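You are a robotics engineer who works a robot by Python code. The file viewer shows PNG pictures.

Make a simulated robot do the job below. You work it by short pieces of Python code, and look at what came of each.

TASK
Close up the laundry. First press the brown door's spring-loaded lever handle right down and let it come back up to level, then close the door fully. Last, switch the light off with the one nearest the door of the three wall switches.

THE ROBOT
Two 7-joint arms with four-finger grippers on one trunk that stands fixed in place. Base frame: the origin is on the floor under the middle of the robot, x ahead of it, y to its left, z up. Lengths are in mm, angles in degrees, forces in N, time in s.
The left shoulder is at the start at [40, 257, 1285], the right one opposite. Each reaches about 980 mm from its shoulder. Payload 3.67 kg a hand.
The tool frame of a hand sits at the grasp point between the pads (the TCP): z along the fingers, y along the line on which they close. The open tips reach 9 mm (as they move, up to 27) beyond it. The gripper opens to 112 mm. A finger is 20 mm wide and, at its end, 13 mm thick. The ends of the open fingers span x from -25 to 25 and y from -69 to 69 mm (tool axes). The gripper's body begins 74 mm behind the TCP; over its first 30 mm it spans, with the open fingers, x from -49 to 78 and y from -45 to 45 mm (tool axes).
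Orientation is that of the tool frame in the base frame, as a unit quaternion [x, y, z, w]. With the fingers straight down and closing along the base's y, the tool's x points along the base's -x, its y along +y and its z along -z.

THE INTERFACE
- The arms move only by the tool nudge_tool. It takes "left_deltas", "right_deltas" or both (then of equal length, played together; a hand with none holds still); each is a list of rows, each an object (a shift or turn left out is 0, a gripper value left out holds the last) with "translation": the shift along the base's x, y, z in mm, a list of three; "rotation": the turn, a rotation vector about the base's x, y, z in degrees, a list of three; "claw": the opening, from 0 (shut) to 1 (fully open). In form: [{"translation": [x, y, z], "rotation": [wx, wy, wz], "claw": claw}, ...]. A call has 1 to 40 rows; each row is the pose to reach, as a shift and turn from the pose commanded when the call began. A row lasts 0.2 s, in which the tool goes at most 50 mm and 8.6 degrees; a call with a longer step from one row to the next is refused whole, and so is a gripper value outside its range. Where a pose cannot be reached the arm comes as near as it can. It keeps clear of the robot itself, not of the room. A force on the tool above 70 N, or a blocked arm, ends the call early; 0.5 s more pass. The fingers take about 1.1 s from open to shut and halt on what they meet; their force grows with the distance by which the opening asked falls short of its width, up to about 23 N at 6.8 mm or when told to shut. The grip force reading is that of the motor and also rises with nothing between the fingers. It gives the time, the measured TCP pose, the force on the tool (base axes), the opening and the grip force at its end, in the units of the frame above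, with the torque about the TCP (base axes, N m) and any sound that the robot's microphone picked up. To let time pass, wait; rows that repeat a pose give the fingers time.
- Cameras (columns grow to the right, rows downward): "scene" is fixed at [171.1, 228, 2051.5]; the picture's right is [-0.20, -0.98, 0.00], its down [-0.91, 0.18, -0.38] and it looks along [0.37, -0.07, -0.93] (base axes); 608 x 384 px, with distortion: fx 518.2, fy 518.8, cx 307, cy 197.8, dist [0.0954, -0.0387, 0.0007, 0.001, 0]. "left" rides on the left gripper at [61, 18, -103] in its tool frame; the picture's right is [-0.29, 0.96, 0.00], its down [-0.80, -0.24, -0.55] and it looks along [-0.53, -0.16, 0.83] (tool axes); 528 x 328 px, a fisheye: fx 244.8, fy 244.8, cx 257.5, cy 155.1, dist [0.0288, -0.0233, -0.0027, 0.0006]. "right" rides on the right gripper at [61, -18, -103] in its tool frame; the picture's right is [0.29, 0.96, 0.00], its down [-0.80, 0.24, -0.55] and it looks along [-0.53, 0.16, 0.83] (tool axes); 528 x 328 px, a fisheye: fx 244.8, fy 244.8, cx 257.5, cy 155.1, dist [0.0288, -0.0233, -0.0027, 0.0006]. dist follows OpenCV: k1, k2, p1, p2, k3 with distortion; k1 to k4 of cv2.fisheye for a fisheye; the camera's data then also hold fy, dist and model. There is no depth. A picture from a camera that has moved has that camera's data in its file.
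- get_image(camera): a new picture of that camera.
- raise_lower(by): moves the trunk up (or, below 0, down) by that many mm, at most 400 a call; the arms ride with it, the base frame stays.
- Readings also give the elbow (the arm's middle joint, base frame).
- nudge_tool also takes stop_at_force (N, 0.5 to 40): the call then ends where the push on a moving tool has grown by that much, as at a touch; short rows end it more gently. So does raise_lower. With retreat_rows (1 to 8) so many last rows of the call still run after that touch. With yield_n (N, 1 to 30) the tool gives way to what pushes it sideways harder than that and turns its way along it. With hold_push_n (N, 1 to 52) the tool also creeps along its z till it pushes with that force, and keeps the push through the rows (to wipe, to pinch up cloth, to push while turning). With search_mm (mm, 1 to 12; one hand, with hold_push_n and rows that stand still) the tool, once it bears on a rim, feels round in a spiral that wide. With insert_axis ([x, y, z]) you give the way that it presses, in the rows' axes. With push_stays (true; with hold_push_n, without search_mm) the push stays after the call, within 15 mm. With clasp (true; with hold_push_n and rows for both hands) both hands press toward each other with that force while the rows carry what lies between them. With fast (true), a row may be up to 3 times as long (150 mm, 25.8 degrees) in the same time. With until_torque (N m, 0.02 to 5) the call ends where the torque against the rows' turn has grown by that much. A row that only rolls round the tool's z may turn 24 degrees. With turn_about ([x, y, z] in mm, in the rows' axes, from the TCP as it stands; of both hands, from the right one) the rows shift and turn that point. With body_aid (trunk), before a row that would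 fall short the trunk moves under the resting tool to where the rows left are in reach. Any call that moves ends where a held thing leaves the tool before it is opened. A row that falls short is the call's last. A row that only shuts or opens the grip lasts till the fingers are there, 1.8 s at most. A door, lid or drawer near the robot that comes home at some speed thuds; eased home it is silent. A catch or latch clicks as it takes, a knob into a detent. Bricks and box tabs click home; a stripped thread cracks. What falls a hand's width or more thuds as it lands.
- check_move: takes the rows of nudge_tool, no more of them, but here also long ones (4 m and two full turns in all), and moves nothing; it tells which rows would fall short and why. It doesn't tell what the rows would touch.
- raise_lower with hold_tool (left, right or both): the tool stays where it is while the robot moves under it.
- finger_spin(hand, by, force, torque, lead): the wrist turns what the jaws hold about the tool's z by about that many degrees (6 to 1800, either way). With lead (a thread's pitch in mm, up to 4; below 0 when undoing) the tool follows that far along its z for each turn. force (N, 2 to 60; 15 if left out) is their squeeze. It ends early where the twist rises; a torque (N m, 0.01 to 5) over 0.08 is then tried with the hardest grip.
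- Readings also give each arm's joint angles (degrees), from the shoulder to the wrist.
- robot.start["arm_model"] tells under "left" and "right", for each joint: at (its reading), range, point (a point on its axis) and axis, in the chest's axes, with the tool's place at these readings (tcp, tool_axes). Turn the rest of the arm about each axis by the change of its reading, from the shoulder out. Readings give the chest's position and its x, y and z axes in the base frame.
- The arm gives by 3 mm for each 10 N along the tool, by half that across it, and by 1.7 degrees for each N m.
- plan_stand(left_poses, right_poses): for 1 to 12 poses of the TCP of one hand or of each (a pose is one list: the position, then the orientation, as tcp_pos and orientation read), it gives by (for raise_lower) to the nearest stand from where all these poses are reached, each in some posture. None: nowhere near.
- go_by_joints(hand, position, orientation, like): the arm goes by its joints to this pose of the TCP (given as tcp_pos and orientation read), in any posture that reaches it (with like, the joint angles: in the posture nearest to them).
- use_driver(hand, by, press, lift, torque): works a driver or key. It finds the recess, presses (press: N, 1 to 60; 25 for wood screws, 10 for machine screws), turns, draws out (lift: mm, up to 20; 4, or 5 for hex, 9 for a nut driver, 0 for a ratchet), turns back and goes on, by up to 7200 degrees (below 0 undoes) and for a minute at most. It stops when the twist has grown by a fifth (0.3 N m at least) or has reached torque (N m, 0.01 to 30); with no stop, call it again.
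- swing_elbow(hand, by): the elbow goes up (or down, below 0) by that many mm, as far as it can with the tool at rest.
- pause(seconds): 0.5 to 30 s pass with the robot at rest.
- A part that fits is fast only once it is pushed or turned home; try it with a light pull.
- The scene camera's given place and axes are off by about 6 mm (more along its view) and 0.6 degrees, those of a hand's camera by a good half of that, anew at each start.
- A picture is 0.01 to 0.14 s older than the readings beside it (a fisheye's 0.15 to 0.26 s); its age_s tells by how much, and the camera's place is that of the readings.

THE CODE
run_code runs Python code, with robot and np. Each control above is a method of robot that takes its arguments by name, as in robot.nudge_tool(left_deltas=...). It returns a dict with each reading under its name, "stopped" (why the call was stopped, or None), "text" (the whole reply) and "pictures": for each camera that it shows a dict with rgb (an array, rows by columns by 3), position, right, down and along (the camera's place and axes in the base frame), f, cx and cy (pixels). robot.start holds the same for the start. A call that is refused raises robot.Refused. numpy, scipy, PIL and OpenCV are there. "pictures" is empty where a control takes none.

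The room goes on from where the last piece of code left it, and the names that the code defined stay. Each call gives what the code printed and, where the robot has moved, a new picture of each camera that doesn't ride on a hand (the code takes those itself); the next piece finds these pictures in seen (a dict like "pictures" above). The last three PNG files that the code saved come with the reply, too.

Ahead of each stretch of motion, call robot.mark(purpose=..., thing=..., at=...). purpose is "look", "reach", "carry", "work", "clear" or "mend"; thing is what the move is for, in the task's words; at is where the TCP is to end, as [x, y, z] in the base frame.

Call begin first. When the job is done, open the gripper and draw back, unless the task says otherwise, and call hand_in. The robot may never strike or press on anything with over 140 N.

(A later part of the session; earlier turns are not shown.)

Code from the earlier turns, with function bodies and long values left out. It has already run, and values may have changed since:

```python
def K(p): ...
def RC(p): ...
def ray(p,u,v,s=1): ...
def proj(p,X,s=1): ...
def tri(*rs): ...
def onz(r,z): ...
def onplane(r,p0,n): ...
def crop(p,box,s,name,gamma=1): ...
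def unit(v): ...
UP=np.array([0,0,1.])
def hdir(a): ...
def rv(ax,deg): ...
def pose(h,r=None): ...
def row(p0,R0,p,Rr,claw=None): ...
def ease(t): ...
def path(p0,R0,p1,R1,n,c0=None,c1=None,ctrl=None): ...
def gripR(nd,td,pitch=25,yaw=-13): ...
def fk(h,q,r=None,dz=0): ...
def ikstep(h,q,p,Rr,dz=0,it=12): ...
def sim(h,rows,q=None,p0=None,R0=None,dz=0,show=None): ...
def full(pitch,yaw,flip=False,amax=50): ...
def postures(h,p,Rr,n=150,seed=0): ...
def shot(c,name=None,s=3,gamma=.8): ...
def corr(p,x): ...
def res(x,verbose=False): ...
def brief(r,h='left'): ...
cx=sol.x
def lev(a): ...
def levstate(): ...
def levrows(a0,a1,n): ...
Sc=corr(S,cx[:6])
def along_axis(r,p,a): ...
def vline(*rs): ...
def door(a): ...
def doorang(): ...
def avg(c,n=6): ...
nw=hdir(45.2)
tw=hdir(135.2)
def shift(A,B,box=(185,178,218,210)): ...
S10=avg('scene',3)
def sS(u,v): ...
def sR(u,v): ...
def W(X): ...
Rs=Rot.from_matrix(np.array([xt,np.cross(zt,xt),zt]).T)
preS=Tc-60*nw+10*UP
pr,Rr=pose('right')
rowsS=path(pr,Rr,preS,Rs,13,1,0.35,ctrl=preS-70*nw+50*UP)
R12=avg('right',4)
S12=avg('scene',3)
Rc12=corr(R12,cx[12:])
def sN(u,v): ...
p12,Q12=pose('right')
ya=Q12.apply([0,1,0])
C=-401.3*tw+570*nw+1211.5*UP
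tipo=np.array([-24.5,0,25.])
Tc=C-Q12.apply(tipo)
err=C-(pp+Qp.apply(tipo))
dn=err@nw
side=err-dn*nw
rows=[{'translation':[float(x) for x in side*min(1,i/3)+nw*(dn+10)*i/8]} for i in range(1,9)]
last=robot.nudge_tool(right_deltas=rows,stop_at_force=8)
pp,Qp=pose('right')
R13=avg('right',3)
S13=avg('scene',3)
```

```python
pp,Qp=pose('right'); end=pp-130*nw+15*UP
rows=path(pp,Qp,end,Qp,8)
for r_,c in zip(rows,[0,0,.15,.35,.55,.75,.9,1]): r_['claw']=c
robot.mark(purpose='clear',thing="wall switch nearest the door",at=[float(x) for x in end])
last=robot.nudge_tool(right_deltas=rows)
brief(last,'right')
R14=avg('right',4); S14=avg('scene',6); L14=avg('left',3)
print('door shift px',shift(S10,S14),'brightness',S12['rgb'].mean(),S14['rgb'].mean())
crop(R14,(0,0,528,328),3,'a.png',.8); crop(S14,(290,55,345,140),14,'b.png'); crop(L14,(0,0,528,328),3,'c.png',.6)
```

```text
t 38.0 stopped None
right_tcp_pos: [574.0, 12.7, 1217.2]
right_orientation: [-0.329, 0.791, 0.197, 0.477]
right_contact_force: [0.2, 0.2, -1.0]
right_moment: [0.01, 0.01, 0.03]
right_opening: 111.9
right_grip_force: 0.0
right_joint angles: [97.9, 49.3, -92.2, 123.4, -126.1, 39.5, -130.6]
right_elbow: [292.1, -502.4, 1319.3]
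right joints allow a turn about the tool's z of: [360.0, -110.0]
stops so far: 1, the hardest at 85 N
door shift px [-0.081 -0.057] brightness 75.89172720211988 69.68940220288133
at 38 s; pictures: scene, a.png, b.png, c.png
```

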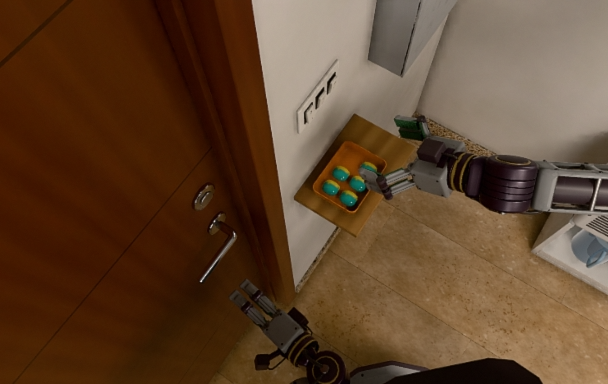

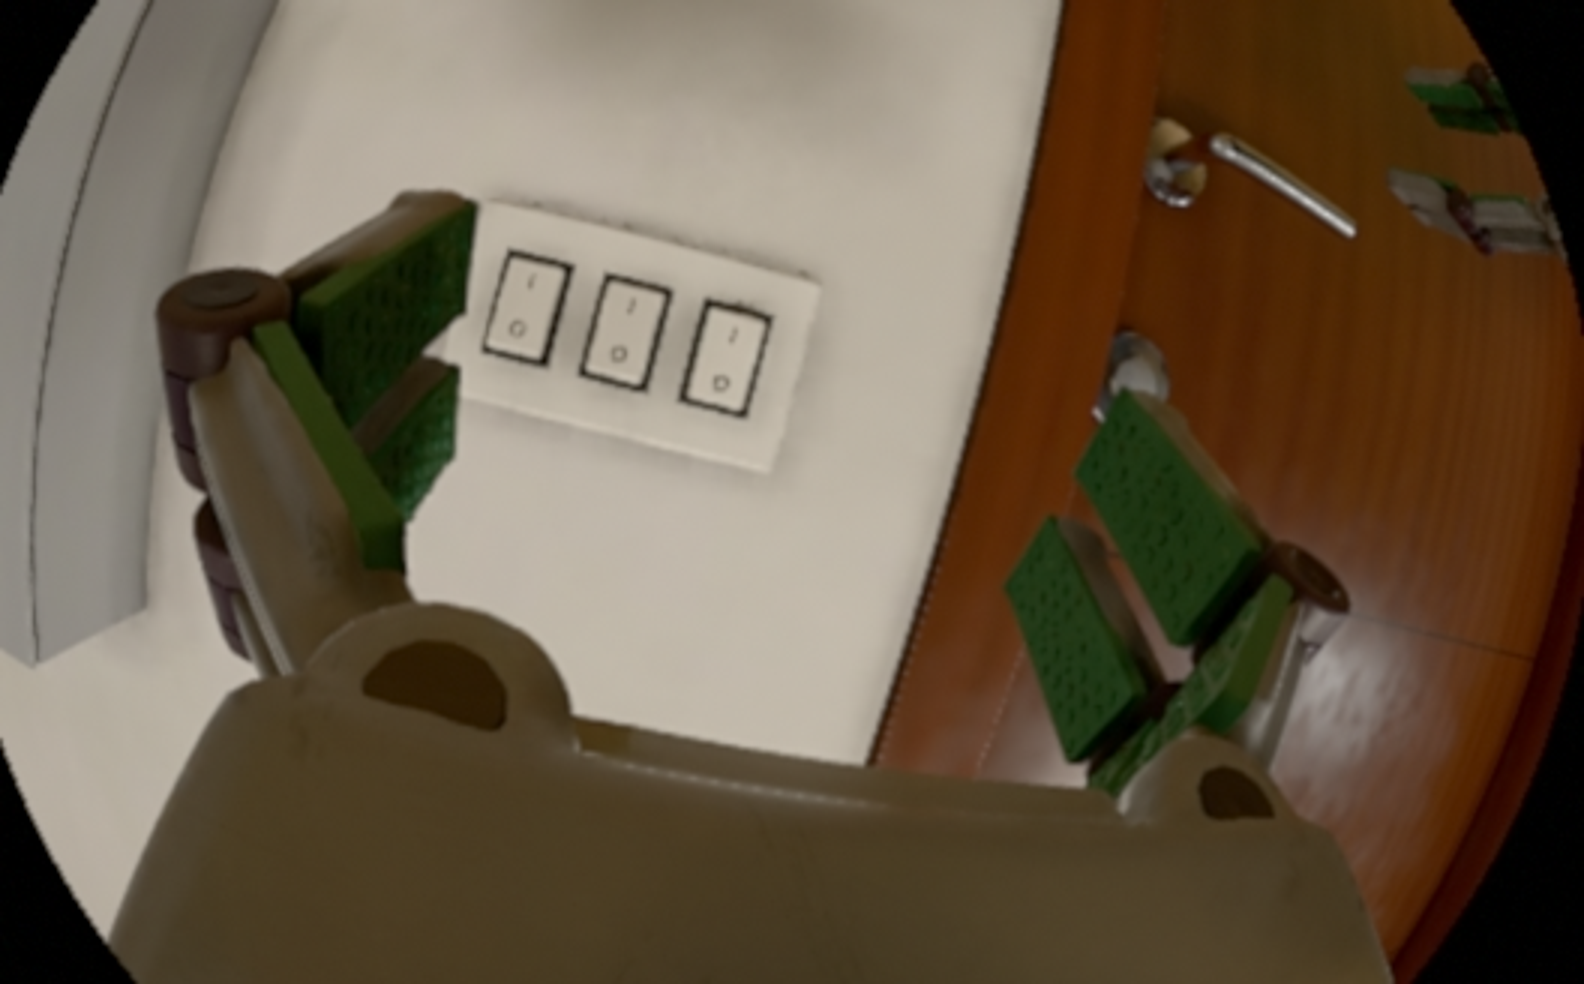

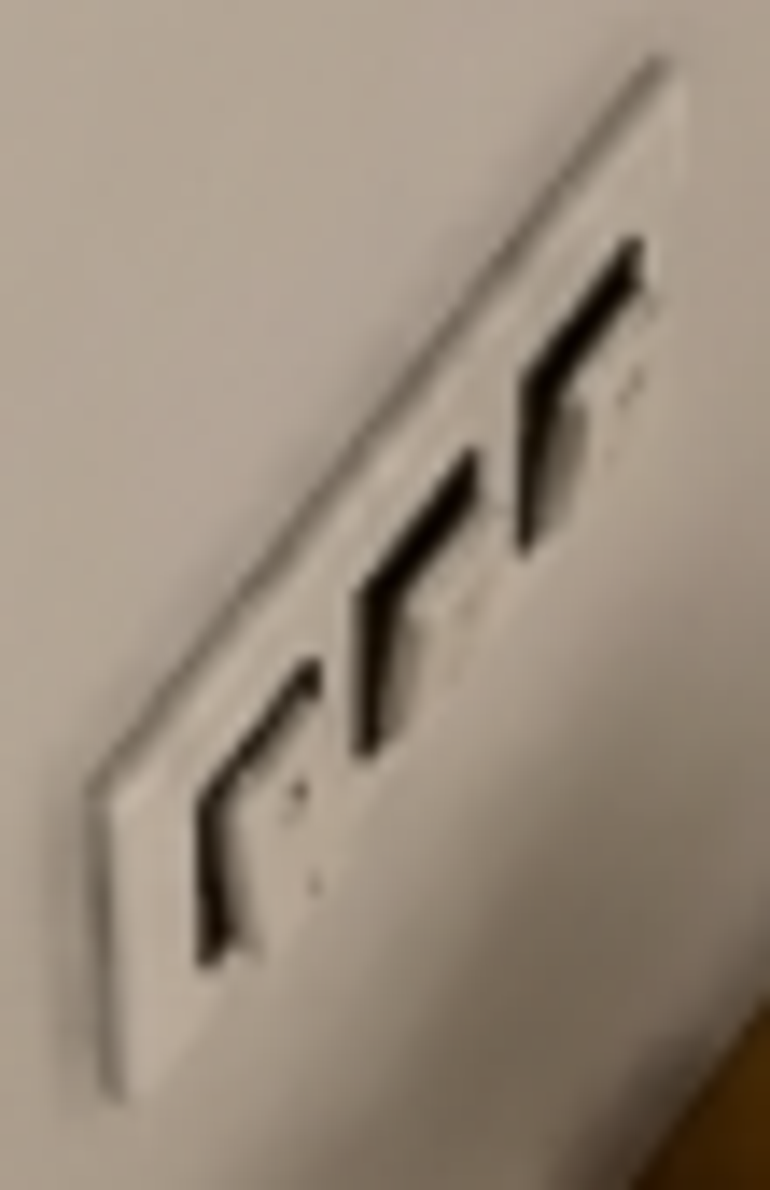

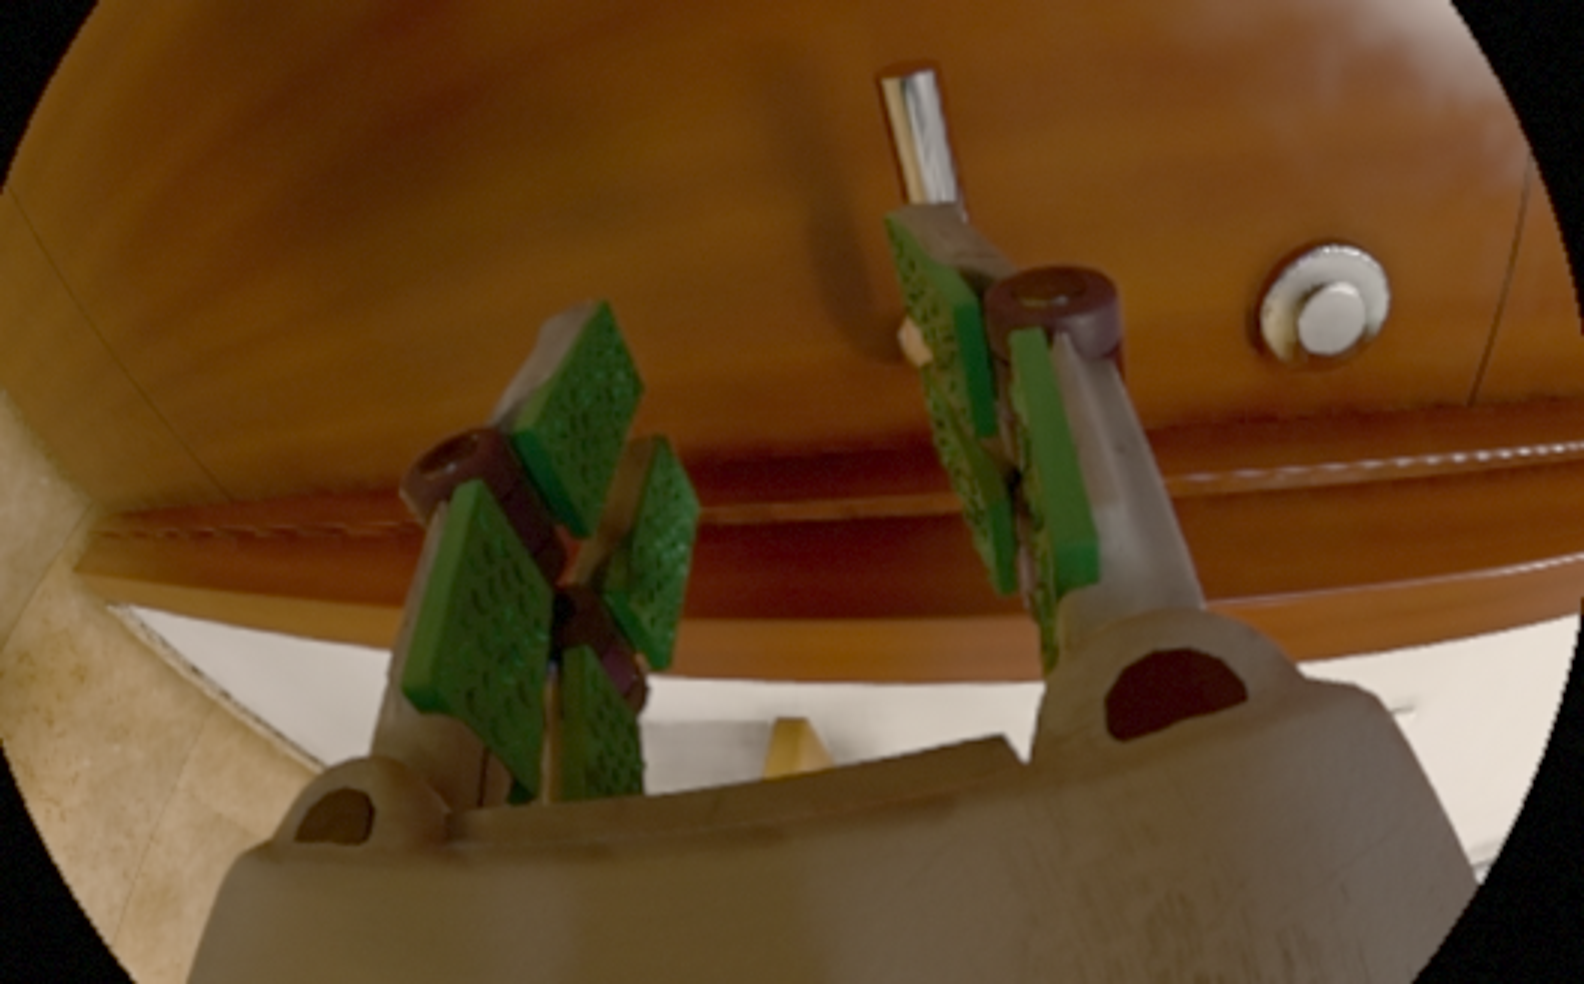

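Request:
hand_in()

```text
Handed in.
```

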